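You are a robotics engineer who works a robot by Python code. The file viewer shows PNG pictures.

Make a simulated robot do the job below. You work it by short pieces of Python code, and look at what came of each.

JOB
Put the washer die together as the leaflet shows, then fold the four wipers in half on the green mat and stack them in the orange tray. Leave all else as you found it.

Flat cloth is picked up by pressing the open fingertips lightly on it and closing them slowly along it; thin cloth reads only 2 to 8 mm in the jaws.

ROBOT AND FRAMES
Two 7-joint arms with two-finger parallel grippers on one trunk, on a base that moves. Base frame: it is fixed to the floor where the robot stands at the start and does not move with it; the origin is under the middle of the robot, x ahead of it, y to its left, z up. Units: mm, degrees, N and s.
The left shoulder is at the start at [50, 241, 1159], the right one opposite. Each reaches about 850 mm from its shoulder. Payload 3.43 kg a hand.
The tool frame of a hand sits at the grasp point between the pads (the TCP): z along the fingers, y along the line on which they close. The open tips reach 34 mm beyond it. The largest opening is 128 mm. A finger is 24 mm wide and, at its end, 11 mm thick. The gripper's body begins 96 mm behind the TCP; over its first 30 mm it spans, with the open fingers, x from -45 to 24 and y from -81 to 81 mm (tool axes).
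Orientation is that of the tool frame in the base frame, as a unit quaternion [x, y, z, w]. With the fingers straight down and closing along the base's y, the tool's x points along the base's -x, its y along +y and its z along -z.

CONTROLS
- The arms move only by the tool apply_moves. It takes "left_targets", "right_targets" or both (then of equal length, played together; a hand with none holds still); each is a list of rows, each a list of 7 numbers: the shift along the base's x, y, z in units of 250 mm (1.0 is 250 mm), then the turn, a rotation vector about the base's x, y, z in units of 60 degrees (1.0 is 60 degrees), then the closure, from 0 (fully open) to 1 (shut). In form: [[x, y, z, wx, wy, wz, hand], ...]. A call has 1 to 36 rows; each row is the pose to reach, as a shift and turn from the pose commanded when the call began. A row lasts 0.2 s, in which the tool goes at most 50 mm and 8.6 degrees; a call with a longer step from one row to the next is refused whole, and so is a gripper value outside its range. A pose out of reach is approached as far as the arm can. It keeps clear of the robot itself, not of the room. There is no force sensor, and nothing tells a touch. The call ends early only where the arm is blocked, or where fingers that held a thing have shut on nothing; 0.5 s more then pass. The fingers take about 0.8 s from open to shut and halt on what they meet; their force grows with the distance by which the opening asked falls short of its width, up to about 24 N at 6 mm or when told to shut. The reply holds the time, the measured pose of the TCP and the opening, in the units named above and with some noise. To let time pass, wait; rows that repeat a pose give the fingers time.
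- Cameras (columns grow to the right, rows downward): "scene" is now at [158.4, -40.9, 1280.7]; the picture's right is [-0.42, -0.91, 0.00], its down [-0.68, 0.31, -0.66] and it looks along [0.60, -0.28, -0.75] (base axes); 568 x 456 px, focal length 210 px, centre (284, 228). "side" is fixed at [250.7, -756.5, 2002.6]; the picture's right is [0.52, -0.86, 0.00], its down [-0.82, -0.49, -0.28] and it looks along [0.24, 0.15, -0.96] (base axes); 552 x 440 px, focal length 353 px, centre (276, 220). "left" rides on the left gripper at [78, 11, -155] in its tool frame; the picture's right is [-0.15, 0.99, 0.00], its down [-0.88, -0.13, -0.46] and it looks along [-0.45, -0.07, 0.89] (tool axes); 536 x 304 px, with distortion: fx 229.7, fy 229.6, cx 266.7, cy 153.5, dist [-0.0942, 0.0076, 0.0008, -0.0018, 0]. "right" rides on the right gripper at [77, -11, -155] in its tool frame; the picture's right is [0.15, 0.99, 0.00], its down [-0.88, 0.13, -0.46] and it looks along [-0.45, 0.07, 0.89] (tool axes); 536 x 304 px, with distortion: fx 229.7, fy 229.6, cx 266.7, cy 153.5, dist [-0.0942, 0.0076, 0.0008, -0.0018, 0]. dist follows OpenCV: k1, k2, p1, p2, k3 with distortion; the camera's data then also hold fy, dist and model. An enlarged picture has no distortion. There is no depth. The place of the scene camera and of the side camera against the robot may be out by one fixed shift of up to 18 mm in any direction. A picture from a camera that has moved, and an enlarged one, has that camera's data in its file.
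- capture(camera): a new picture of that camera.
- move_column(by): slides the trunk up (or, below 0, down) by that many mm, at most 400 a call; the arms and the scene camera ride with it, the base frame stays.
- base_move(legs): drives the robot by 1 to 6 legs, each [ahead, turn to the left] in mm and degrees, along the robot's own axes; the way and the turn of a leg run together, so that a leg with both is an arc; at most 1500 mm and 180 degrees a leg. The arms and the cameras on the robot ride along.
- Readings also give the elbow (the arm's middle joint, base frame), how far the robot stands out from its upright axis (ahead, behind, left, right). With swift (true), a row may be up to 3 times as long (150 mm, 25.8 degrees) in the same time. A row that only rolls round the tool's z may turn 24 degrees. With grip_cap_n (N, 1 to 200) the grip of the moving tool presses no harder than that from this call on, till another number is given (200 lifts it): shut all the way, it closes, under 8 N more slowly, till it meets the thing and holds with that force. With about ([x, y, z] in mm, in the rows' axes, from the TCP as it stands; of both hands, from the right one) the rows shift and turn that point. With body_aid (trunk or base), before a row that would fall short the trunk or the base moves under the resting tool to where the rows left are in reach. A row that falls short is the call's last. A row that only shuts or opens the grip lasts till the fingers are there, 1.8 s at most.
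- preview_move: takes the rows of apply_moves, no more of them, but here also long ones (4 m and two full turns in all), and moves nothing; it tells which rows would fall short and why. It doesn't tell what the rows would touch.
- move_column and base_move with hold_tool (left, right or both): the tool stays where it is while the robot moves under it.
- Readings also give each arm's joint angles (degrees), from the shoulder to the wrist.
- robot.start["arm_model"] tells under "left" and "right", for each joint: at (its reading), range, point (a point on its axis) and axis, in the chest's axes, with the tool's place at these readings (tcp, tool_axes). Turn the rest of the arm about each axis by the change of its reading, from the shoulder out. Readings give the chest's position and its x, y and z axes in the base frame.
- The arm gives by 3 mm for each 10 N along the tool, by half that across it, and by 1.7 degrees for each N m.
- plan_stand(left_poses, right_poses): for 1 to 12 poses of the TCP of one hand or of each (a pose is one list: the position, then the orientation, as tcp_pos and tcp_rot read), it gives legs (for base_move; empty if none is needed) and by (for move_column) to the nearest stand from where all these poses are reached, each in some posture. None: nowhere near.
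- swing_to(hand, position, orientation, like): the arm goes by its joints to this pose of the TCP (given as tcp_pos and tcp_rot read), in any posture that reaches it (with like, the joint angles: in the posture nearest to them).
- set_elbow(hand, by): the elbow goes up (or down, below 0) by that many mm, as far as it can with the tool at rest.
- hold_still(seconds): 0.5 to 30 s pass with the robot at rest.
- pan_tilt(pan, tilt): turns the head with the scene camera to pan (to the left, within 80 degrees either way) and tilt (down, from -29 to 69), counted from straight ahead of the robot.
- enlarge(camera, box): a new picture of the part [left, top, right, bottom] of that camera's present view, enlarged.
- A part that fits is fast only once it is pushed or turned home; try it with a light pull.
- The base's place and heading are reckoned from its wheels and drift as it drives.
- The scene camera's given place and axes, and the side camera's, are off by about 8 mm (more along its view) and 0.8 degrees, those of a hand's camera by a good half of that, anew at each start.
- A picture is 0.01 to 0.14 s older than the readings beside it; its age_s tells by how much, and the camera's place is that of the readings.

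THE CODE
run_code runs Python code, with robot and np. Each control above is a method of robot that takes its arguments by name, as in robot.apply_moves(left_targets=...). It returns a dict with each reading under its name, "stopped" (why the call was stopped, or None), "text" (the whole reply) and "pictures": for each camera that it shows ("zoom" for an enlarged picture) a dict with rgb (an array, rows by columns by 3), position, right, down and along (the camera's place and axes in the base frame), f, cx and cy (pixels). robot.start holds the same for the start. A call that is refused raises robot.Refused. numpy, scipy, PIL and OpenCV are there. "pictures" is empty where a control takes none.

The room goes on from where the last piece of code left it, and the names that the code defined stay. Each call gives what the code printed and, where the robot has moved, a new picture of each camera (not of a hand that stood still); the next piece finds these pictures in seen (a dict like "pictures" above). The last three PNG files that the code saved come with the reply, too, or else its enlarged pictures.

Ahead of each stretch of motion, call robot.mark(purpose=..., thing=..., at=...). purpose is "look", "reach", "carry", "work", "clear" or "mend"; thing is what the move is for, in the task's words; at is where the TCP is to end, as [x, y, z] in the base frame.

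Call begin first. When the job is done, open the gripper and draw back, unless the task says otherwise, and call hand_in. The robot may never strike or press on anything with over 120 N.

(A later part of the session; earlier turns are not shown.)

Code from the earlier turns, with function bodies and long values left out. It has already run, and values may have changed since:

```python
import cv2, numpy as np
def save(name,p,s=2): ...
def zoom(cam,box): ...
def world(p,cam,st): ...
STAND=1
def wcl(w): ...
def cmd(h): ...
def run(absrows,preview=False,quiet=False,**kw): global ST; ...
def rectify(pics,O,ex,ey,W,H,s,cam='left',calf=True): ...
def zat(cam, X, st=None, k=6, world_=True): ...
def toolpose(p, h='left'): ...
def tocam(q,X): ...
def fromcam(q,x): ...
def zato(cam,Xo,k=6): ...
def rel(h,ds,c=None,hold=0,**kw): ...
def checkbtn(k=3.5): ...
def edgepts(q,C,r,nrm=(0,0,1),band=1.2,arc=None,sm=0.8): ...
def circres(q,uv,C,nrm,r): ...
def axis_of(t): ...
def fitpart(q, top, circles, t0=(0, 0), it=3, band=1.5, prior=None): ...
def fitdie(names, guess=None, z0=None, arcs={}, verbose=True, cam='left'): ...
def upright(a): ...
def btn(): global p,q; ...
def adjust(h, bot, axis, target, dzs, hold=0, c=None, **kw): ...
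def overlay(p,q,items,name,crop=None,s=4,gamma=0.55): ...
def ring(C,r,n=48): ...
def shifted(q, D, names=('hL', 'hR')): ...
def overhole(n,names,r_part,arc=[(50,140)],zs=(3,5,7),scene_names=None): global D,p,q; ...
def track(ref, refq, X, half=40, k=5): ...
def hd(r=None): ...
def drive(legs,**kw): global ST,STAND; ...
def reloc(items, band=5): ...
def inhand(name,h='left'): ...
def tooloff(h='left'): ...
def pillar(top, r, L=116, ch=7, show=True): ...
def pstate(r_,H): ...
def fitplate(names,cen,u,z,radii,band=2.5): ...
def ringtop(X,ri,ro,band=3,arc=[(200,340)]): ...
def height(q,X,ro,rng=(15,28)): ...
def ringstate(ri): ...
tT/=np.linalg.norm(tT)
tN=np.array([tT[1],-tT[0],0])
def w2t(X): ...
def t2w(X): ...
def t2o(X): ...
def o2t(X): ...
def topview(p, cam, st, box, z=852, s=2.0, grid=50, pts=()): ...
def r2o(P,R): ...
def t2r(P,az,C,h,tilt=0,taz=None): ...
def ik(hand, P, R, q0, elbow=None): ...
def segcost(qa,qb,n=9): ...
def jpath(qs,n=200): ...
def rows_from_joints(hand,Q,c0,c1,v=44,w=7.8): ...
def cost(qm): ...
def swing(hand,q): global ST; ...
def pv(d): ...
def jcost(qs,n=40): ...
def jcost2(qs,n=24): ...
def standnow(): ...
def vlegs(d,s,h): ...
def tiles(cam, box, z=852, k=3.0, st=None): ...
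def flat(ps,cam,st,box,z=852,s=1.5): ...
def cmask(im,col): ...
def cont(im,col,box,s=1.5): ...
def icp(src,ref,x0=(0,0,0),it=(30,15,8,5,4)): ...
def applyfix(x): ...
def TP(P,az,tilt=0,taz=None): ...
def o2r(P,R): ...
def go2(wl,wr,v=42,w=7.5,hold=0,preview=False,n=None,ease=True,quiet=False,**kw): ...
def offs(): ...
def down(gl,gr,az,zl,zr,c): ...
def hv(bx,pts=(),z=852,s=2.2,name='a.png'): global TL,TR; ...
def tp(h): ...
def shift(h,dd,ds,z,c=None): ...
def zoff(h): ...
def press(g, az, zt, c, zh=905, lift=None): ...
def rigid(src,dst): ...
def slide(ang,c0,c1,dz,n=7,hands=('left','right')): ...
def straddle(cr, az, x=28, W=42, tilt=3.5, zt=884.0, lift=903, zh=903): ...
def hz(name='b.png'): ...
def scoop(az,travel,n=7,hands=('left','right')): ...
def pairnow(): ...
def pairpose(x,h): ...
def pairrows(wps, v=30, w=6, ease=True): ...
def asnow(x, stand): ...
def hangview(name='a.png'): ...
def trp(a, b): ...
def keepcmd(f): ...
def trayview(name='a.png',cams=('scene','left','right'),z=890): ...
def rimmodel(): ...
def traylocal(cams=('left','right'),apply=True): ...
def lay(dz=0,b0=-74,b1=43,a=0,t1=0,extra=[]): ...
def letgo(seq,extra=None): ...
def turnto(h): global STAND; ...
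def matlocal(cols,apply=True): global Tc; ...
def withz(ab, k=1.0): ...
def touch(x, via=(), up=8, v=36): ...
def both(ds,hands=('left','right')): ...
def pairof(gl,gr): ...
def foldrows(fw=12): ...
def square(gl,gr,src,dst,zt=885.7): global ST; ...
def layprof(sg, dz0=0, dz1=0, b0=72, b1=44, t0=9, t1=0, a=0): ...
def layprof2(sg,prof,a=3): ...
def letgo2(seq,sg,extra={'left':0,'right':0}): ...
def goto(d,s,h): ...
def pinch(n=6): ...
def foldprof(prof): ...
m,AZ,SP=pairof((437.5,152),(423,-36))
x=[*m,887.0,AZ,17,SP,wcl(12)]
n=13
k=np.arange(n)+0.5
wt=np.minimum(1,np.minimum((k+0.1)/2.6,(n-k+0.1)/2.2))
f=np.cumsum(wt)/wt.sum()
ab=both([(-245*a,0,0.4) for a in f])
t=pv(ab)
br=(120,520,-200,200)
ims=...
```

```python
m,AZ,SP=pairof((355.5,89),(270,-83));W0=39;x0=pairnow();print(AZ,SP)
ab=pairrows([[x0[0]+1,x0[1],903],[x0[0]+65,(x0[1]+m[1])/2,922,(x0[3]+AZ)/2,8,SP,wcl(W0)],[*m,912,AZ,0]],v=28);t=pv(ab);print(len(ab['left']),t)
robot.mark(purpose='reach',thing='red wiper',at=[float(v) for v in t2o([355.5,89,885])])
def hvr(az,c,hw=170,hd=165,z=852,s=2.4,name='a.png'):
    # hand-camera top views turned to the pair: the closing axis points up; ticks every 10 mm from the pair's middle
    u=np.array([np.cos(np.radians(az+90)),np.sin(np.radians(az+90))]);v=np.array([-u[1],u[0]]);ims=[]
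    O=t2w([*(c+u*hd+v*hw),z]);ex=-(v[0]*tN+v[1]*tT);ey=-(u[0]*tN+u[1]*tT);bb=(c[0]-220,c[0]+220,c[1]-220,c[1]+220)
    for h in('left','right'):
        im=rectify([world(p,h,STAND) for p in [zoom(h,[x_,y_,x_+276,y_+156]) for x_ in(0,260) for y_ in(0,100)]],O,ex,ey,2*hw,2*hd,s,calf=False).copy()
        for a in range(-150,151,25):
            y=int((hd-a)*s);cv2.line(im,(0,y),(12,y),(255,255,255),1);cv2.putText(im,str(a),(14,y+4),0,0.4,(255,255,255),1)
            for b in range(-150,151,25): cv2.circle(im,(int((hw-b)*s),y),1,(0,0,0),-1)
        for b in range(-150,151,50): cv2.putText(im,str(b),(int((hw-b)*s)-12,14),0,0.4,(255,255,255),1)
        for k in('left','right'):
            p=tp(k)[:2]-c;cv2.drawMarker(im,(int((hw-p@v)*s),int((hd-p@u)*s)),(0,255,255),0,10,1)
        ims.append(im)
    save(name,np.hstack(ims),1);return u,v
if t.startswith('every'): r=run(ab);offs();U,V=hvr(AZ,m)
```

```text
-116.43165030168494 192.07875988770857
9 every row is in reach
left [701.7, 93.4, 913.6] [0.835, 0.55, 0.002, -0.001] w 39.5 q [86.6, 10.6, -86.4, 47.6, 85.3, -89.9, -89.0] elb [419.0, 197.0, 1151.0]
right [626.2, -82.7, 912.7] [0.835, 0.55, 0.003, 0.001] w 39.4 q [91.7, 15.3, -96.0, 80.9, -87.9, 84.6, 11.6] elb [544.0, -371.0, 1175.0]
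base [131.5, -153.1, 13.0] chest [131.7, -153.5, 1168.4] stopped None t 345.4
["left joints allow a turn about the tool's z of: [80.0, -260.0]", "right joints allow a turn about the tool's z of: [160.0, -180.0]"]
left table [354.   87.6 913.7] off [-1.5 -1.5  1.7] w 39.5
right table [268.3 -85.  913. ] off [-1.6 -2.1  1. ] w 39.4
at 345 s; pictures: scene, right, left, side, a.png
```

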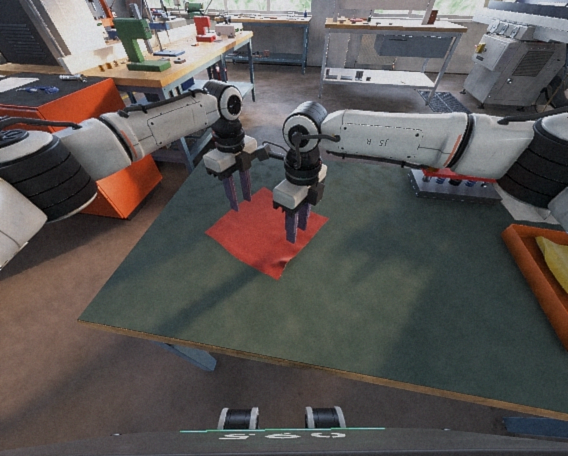

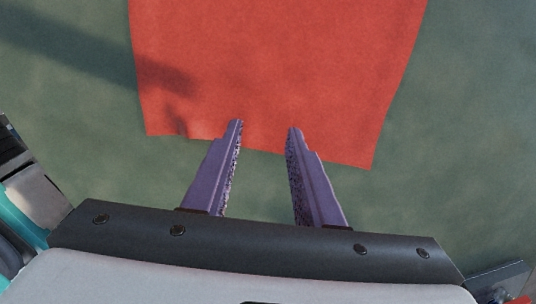

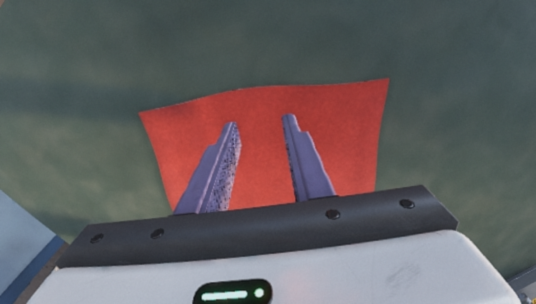

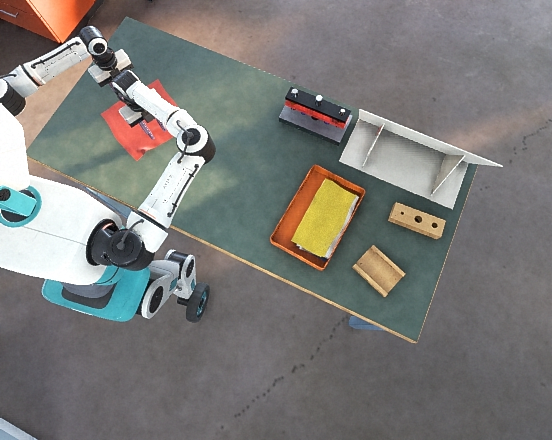

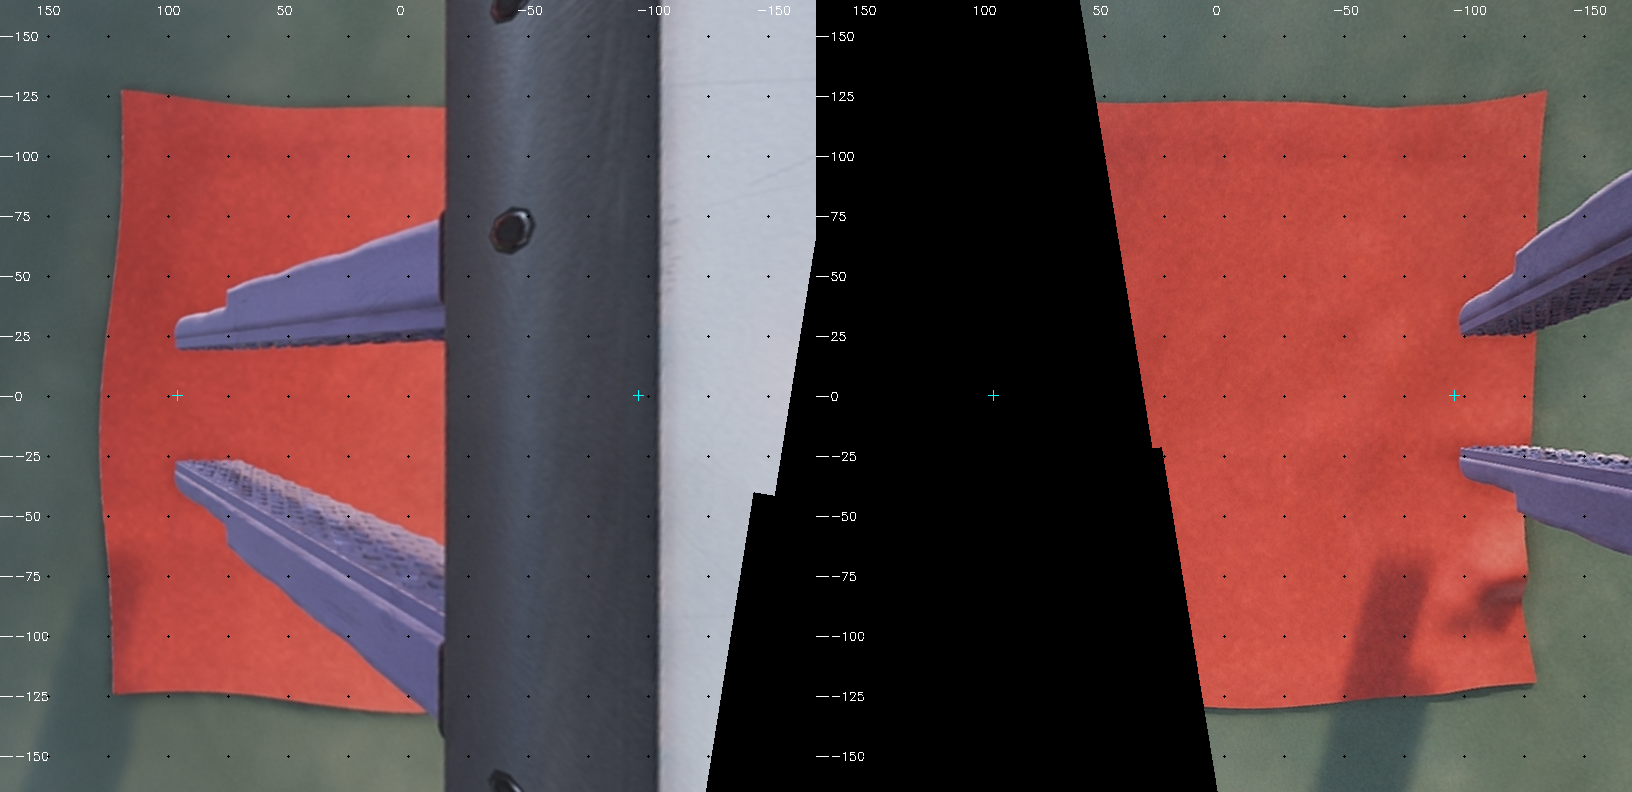

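```python
gl=tp('left')[:2]+1.5*U+1.5*V;gr=tp('right')[:2]-0.8*U+1.0*V;m,AZ,SP=pairof(gl,gr);Z0={'left':1.0,'right':0.9}
ab=touch([*m,882.4,AZ,0,SP,wcl(W0)],v=20,up=9);t=pv(ab);print(len(ab['left']),t)
if t.startswith('every'):
    r=run(ab);offs()
    robot.mark(purpose='work',thing='red wiper',at=[float(v) for v in cmd('left')[0]])
    r=pinch();offs();U,V=hvr(AZ,m);hz()
```

```text
5 every row is in reach
left [704.6, 94.7, 885.6] [0.838, 0.546, 0.003, -0.001] w 37.8 q [83.9, 9.5, -86.7, 45.0, 83.8, -87.3, -91.1] elb [420.0, 190.9, 1137.0]
right [626.0, -81.5, 885.4] [0.838, 0.545, 0.002, 0.001] w 39.4 q [89.0, 14.6, -97.4, 79.8, -89.8, 82.2, 11.8] elb [544.0, -368.0, 1161.0]
base [131.5, -153.1, 13.0] chest [130.8, -153.7, 1168.4] stopped None t 347.2
["left joints allow a turn about the tool's z of: [80.0, -260.0]", "right joints allow a turn about the tool's z of: [160.0, -180.0]"]
left table [356.9  88.7 885.7] off [-0.6 -1.   4.3] w 37.8
right table [268.  -83.8 885.6] off [-1.6 -2.2  4.1] w 39.4
left [704.5, 94.0, 885.6] [0.837, 0.547, 0.005, 0.0] w 2.3 q [83.8, 9.7, -86.5, 45.7, 83.5, -87.2, -90.6] elb [420.0, 192.0, 1136.0]
right [625.7, -81.0, 885.4] [0.838, 0.545, 0.002, 0.001] w 2.3 q [89.1, 14.5, -97.4, 79.7, -89.7, 82.4, 12.0] elb [544.0, -367.0, 1161.0]
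base [131.5, -153.1, 13.0] chest [131.1, -153.7, 1168.4] stopped None t 355.8
["left joints allow a turn about the tool's z of: [80.0, -260.0]", "right joints allow a turn about the tool's z of: [160.0, -180.0]"]
left table [356.6  88.  885.6] off [-0.8 -1.7  3.6] w 2.3
right table [267.8 -83.2 885.6] off [-1.8 -1.6  3.5] w 2.3
at 356 s; pictures: scene, right, left, side, a.png, b.png
```

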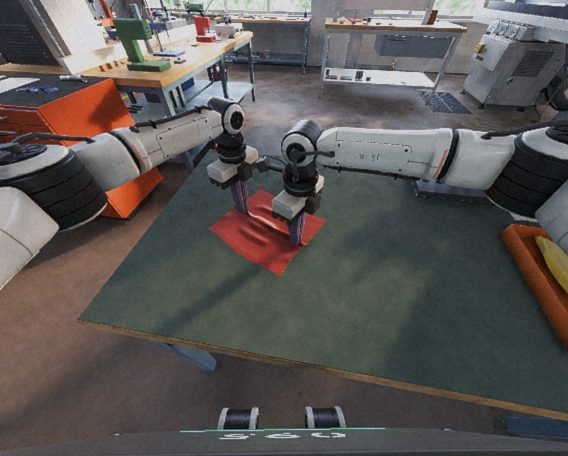

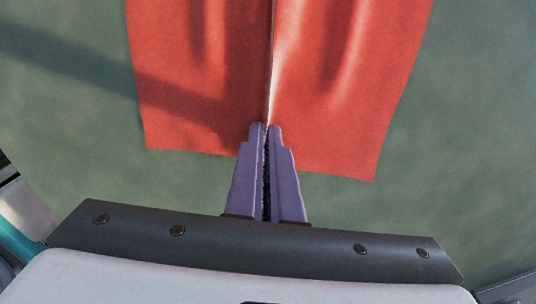

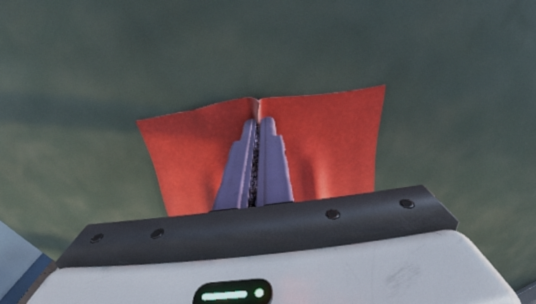

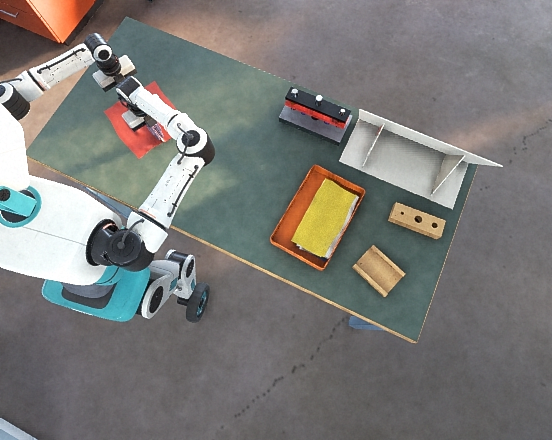

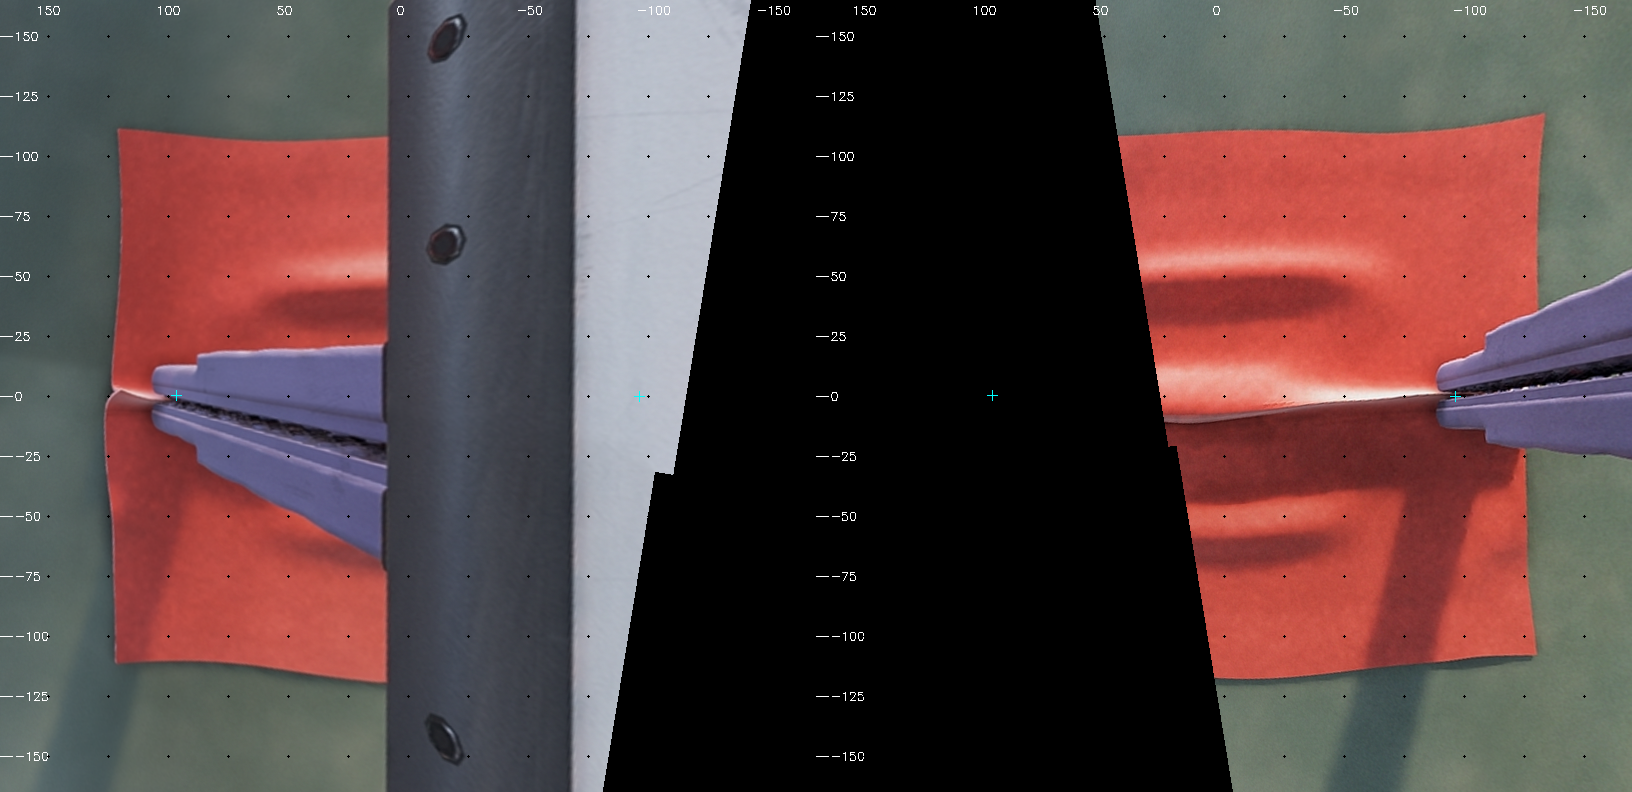

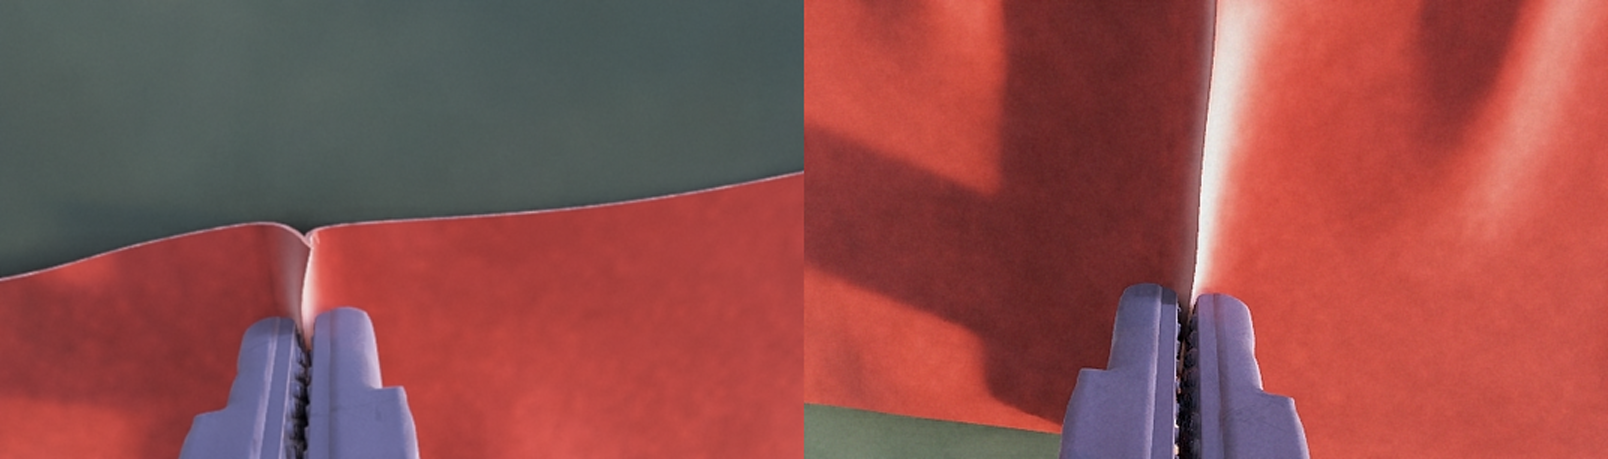

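```python
x=pairnow();u=U;v_=V
for fw,lat in((14,-22),(6,-22),(0,-15),(0,0)):
    FP=[(0,0,900),(fw*0.15,lat*0.05,950),(fw*0.4,lat*0.25,998),(fw,lat*0.75,1016),(fw-13,lat,1012),(fw-50,lat,995),(fw-98,lat,955),(fw-140,lat,919),(fw-166,lat,898),(fw-188,lat,894)]
    e=foldprof([(fw-205,lat,886)]);e[0][4]=4
    t=pv(pairrows(foldprof(FP)+e,v=30));print(fw,lat,t[:200])
    if t.startswith('every'): break
if t.startswith('every'):
    ab=pairrows(foldprof(FP),v=23)
    robot.mark(purpose='work',thing='red wiper',at=[float(v) for v in ab['left'][-1][0]])
    r=run(ab);offs();x1=pairnow();hvr(x1[3],x1[:2]+55*U,hd=115,z=855);hz()
```

```text
14 -22 every row is in reach
left [536.3, 145.8, 895.3] [0.837, 0.547, 0.001, -0.001] w 2.3 q [82.2, 44.7, -86.6, 102.4, 83.9, -89.1, -68.9] elb [309.0, 343.0, 1138.0]
right [457.7, -31.5, 894.8] [0.839, 0.545, 0.002, 0.002] w 2.2 q [91.7, 5.2, -98.5, 102.4, -90.5, 81.6, 43.8] elb [538.0, -317.0, 1175.0]
base [131.5, -153.1, 13.0] chest [131.7, -153.5, 1169.1] stopped None t 359.9
["left joints allow a turn about the tool's z of: [100.0, -240.0]", "right joints allow a turn about the tool's z of: [130.0, -210.0]"]
left table [191.8 149.2 895.5] off [-1.  -0.8  1.5] w 2.3
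right table [102.9 -24.5 895. ] off [-1.6 -2.1  1. ] w 2.2
at 360 s; pictures: scene, right, left, side, a.png, b.png
```

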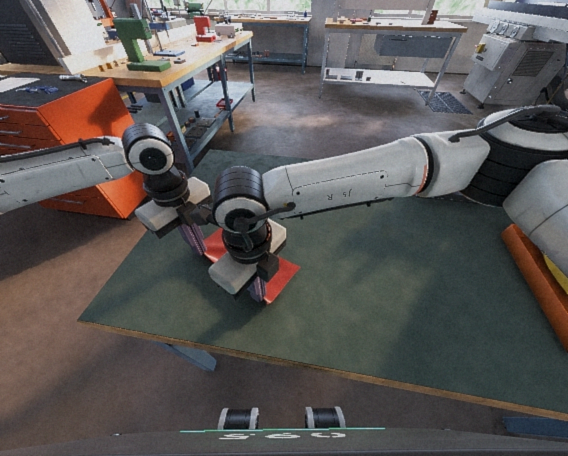

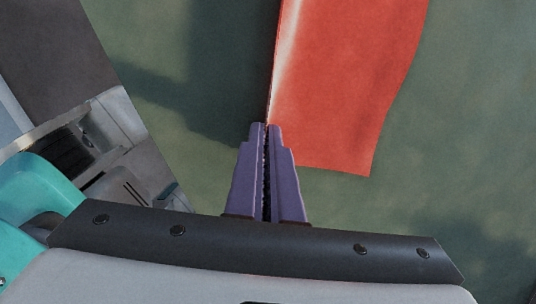

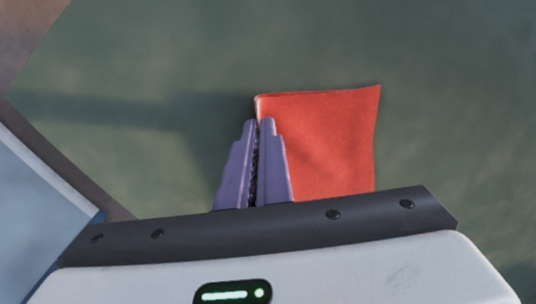

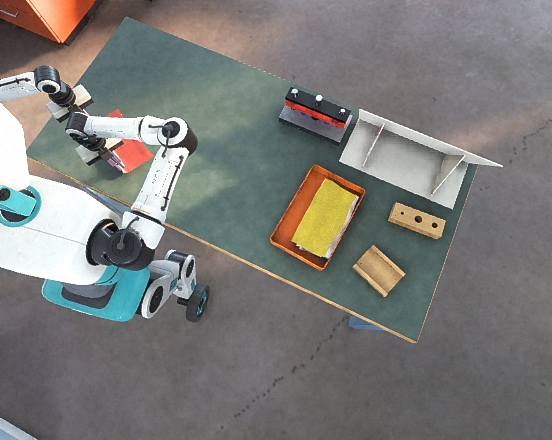

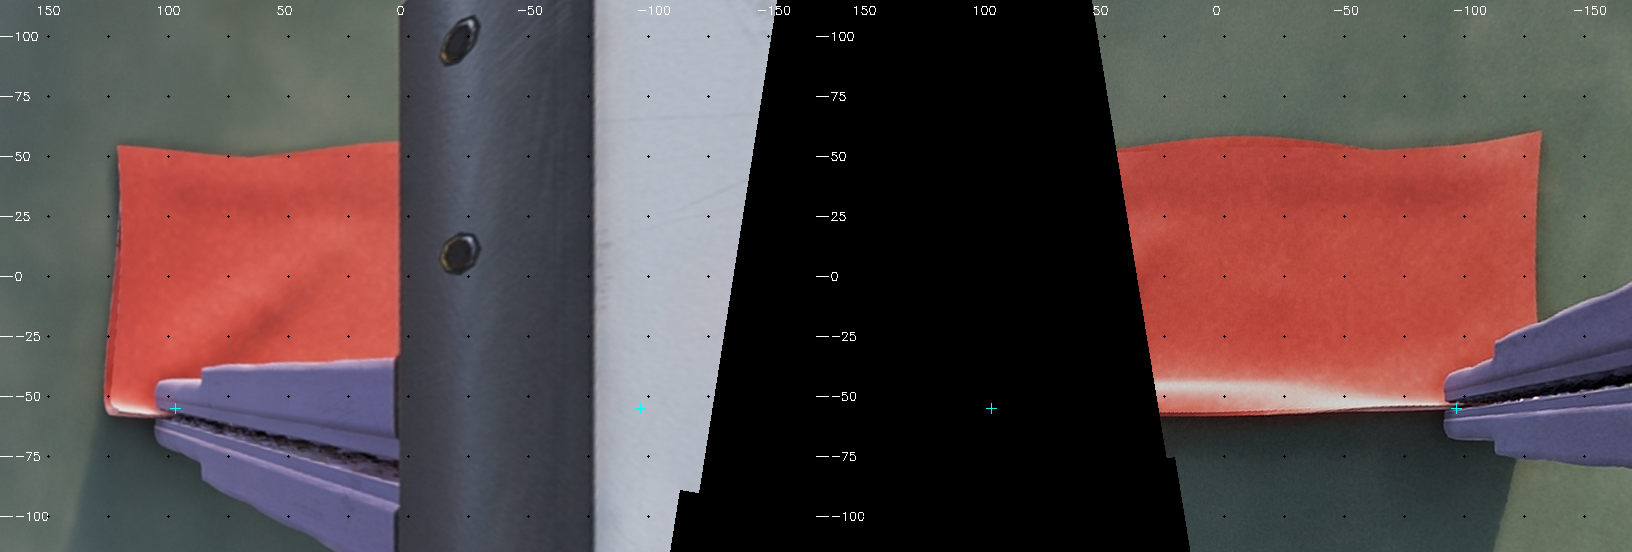

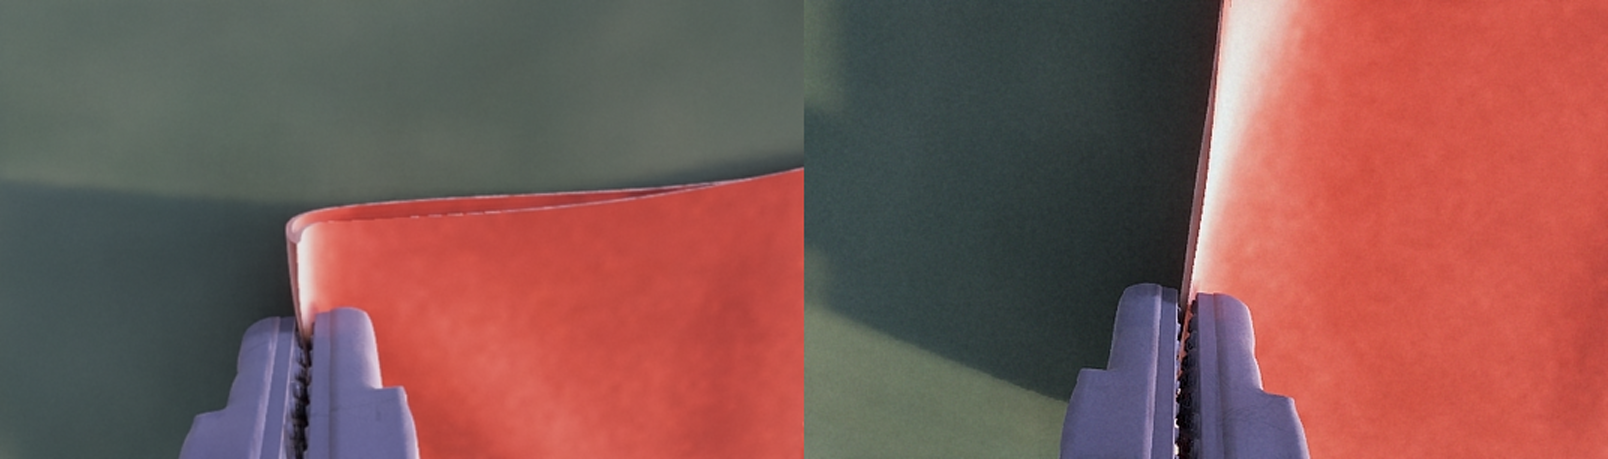

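```python
ab=letgo([(1,-3,14),(5,-3,32),(8,-2,42),(8,4,42),(6,13,42),(4,18,42)]);t=pv(ab);print(t)
if t.startswith('every'):
    robot.mark(purpose='clear',thing='red wiper',at=[float(v) for v in ab['left'][-1][0]])
    r=run(ab);offs();cc=x1[:2]+55*U;hvr(x1[3],cc,hd=115,z=855);hz()
```

```text
every row is in reach
left [532.7, 147.0, 913.2] [0.837, 0.547, 0.001, -0.001] w 41.6 q [83.6, 45.4, -85.3, 103.5, 85.5, -91.2, -68.5] elb [307.0, 345.0, 1145.0]
right [454.2, -30.2, 912.9] [0.839, 0.545, 0.002, 0.001] w 42.2 q [93.2, 5.0, -96.6, 102.9, -88.6, 83.2, 44.4] elb [538.0, -317.0, 1184.0]
base [131.5, -153.1, 13.0] chest [131.8, -153.6, 1169.1] stopped None t 361.4
["left joints allow a turn about the tool's z of: [100.0, -240.0]", "right joints allow a turn about the tool's z of: [130.0, -210.0]"]
left table [188.1 150.5 913.3] off [-1.1 -1.2  1.3] w 41.6
right table [ 99.5 -22.9 913.1] off [-1.4 -2.4  1.1] w 42.2
at 361 s; pictures: scene, right, left, side, a.png, b.png
```

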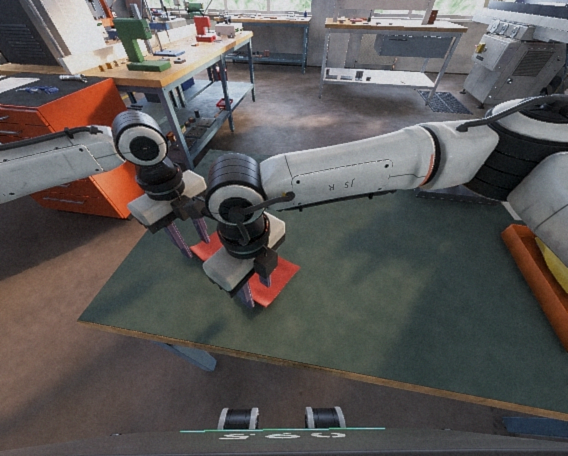

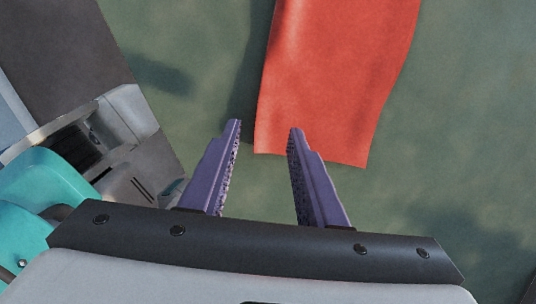

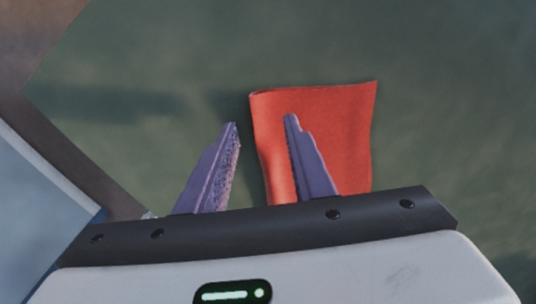

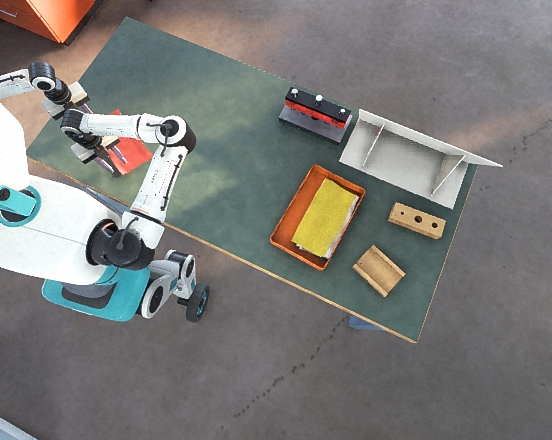

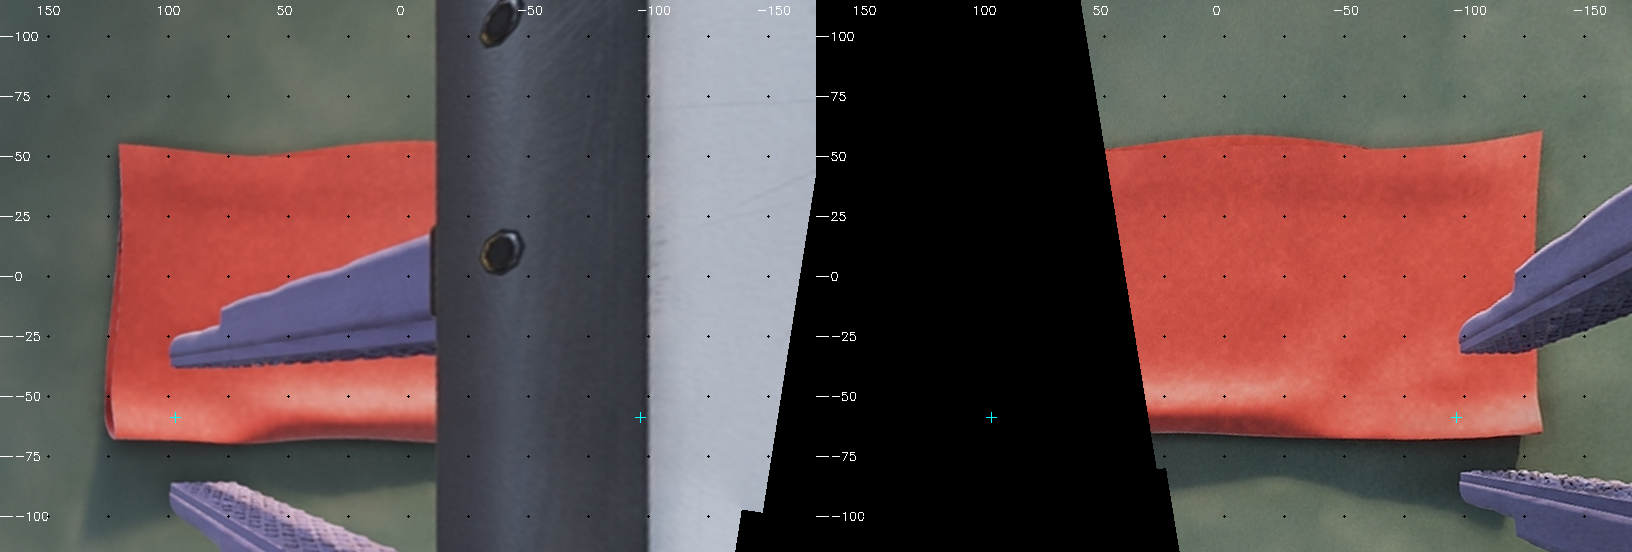

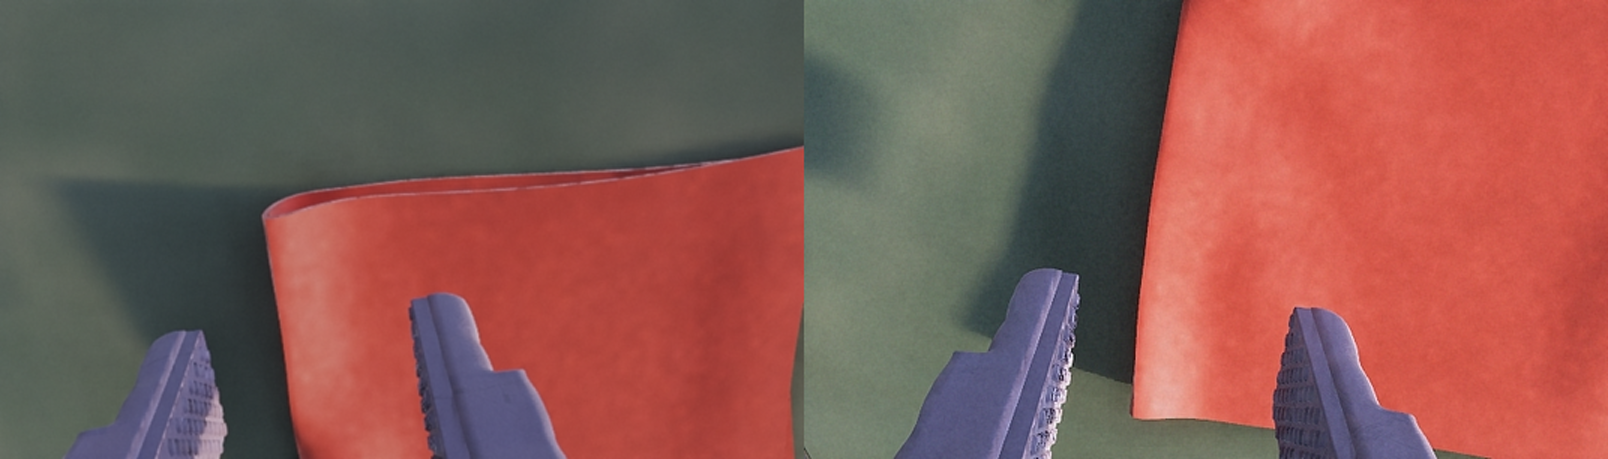

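```python
cr={'left':cc-67.5*U+96.5*V,'right':cc-67.3*U-95.5*V};_,AZ,_=pairof(cr['left'],cr['right']);print(AZ);Z0={'left':1.1,'right':1.1}
ab=straddle(cr,AZ,lift=None,zh=902);t=pv(ab);print(t,len(ab['left']))
robot.mark(purpose='reach',thing='folded red wiper',at=[float(v) for v in ab['left'][-1][0]])
if t.startswith('every'):
    r=run(ab);offs()
    ab=scoop(AZ,23);robot.mark(purpose='work',thing='folded red wiper',at=[float(v) for v in ab['left'][-1][0]])
    r=run(ab);offs();hz();hvr(x1[3],cc,hd=115,z=855)
```

```text
-117.05622766357038
every row is in reach 5
left [528.8, 148.4, 886.1] [0.837, 0.546, 0.02, 0.026] w 41.8 q [81.5, 48.5, -87.9, 107.0, 81.7, -84.3, -67.8] elb [292.0, 354.0, 1136.0]
right [451.9, -27.3, 885.7] [0.838, 0.544, 0.019, 0.024] w 42.1 q [91.8, 2.3, -100.2, 102.5, -92.9, 82.1, 47.2] elb [535.0, -302.0, 1175.0]
base [131.5, -153.1, 13.0] chest [131.3, -153.8, 1168.3] stopped None t 362.7
["left joints allow a turn about the tool's z of: [100.0, -240.0]", "right joints allow a turn about the tool's z of: [120.0, -220.0]"]
left table [184.3 152.2 886.1] off [-1.6 -1.   3.2] w 41.8
right table [ 97.3 -20.  885.9] off [-1.2 -2.1  3. ] w 42.1
left [548.8, 138.8, 885.9] [0.838, 0.545, 0.016, 0.024] w 8.2 q [81.6, 44.2, -87.5, 101.8, 82.2, -84.9, -68.9] elb [311.0, 341.0, 1134.0]
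right [470.6, -35.4, 886.2] [0.837, 0.546, 0.019, 0.024] w 5.5 q [92.0, 4.8, -100.3, 101.8, -92.8, 81.8, 43.7] elb [538.0, -316.0, 1175.0]
base [131.5, -153.1, 13.0] chest [130.7, -153.5, 1168.1] stopped None t 365.3
["left joints allow a turn about the tool's z of: [100.0, -240.0]", "right joints allow a turn about the tool's z of: [130.0, -210.0]"]
left table [203.8 141.6 885.9] off [-2.5 -1.2  3. ] w 8.2
right table [115.5 -29.2 886.4] off [-3.5 -1.   3.5] w 5.5
at 365 s; pictures: scene, right, left, side, b.png, a.png
```

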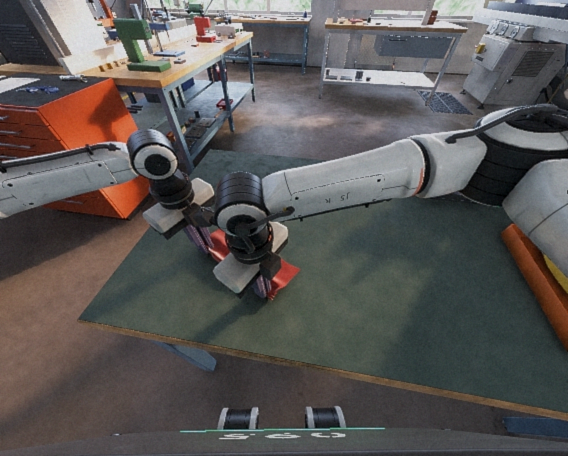

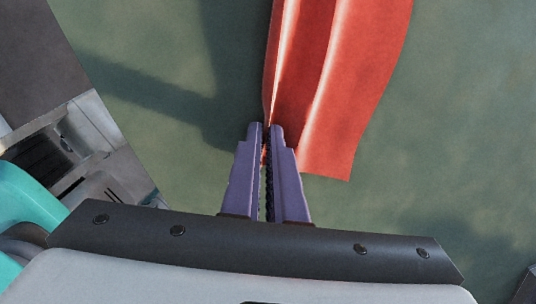

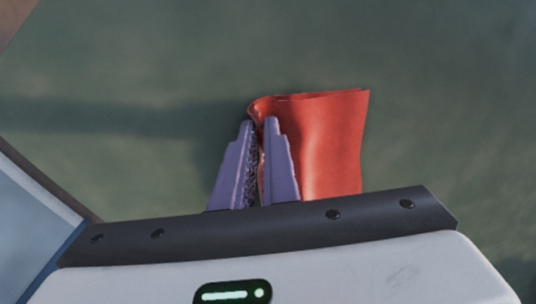

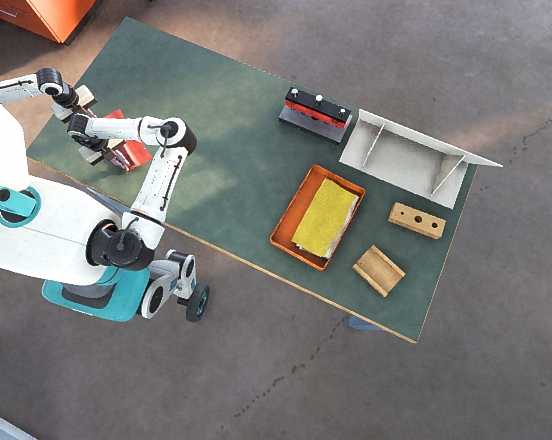

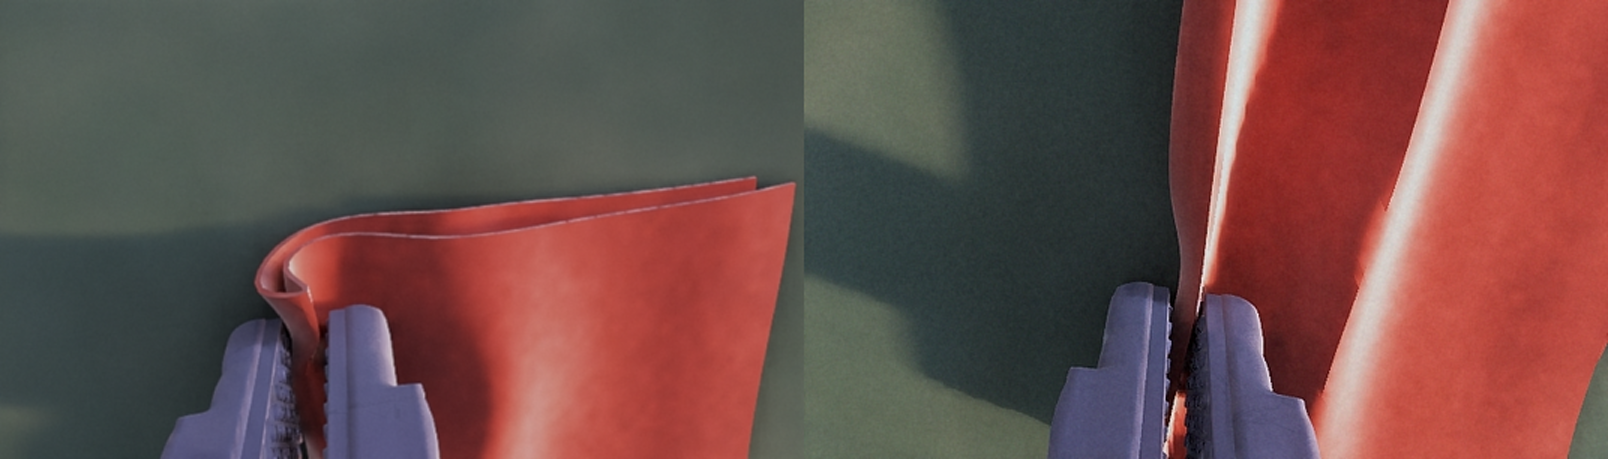

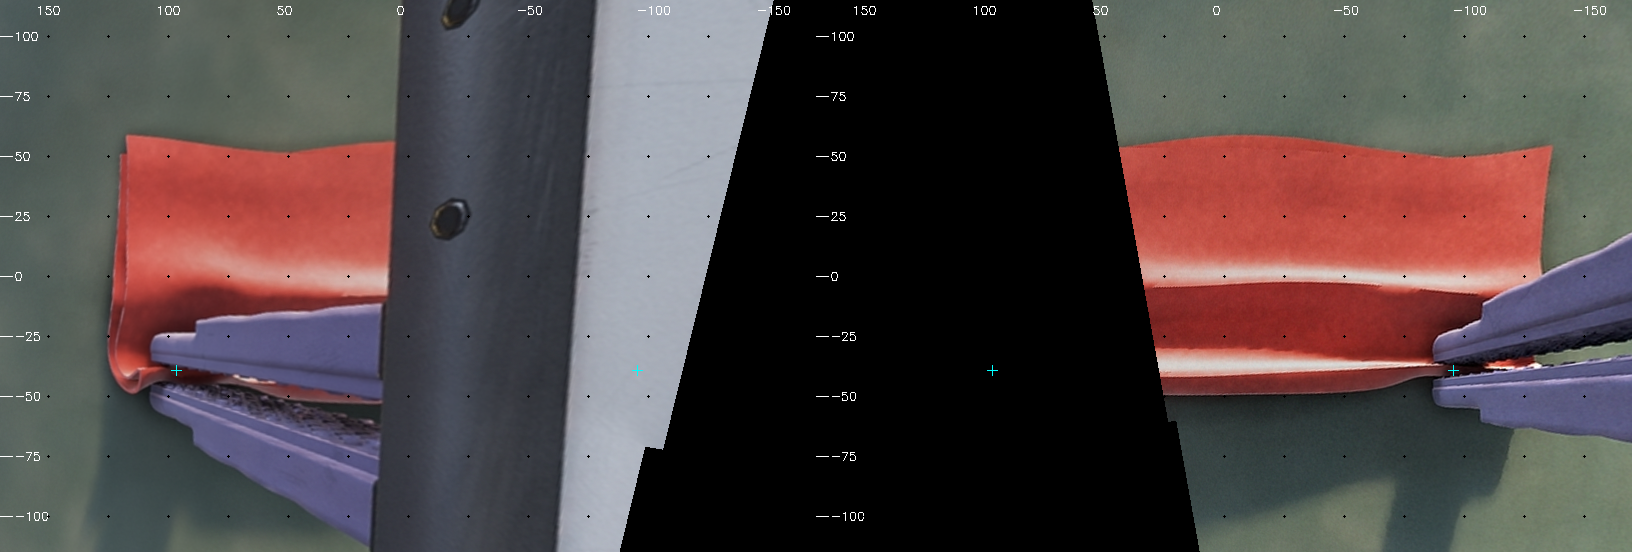

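```python
STT=(-227,-399,-55);x=pairnow()
carry=layprof2(1,[(-68,1054,10)],a=2)[0];cn=asnow(carry,STT);print(np.round(cn,1),x)
ab=pairrows([[*(x[:2]+22*U),935],[*(x[:2]+80*U+25*V),1015,x[3]-1,7],cn],v=34);t=pv(ab);print(len(ab['left']),t)
robot.mark(purpose='carry',thing='folded red wiper',at=[float(v) for v in t2o([*trp(95,25),920])])
if t.startswith('every'):
    r=run(ab);hangview('b.png');save('c.png',zat('scene',t2w([cn[0],cn[1],975]),k=3.5),1.5)
    if min(r['left_width'],r['right_width'])>1:
        goto(*STT);traylocal();print(standnow(),pairnow());trayview()
```

```text
[ 319.7  123.7 1054.  -119.3   10. ] [ 162.8   57.1  882.9 -117.1    3.5  192.     1. ]
10 every row is in reach
left [706.5, 212.6, 1055.6] [0.843, 0.53, 0.051, 0.074] w 7.9 q [97.6, 25.5, -78.9, 49.8, 88.0, -95.3, -103.7] elb [380.1, 268.0, 1210.0]
right [622.3, 40.4, 1055.3] [0.846, 0.526, 0.047, 0.073] w 3.4 q [106.4, -13.6, -92.4, 48.4, -83.8, 97.7, 10.2] elb [491.0, -225.0, 1251.0]
base [131.5, -153.1, 13.0] chest [131.7, -153.5, 1168.0] stopped None t 368.0
["left joints allow a turn about the tool's z of: [60.0, -270.0]", "right joints allow a turn about the tool's z of: [160.0, -180.0]"]
[[-170.90545818160254, 0.0], [0.0, -64.04740112781086], [297.6863543968605, 0.0]]
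left [741.2, -772.3, 1055.9] [0.996, 0.005, 0.003, 0.088] w 8.2 q [97.5, 25.2, -78.8, 49.3, 88.1, -95.6, -104.4] elb [644.0, -457.0, 1210.0]
base [154.9, -426.7, -50.3] chest [155.9, -424.3, 1168.1] stopped None t 375.0
(np.float64(-221.17514961479182), np.float64(-400.4902924086117), np.float64(-55.3197300586554))
left 820
right 585
fix [-1.  -3.5  0.6] median 1.0408316814450769
(np.float64(-222.21510334243564), np.float64(-404.00028572920104), np.float64(-54.684142333707065)) [ 240.5 -787.1 1055.6 -183.8   10.1  191.3    1. ]
at 377 s; pictures: scene, right, left, side, b.png, c.png, a.png
```

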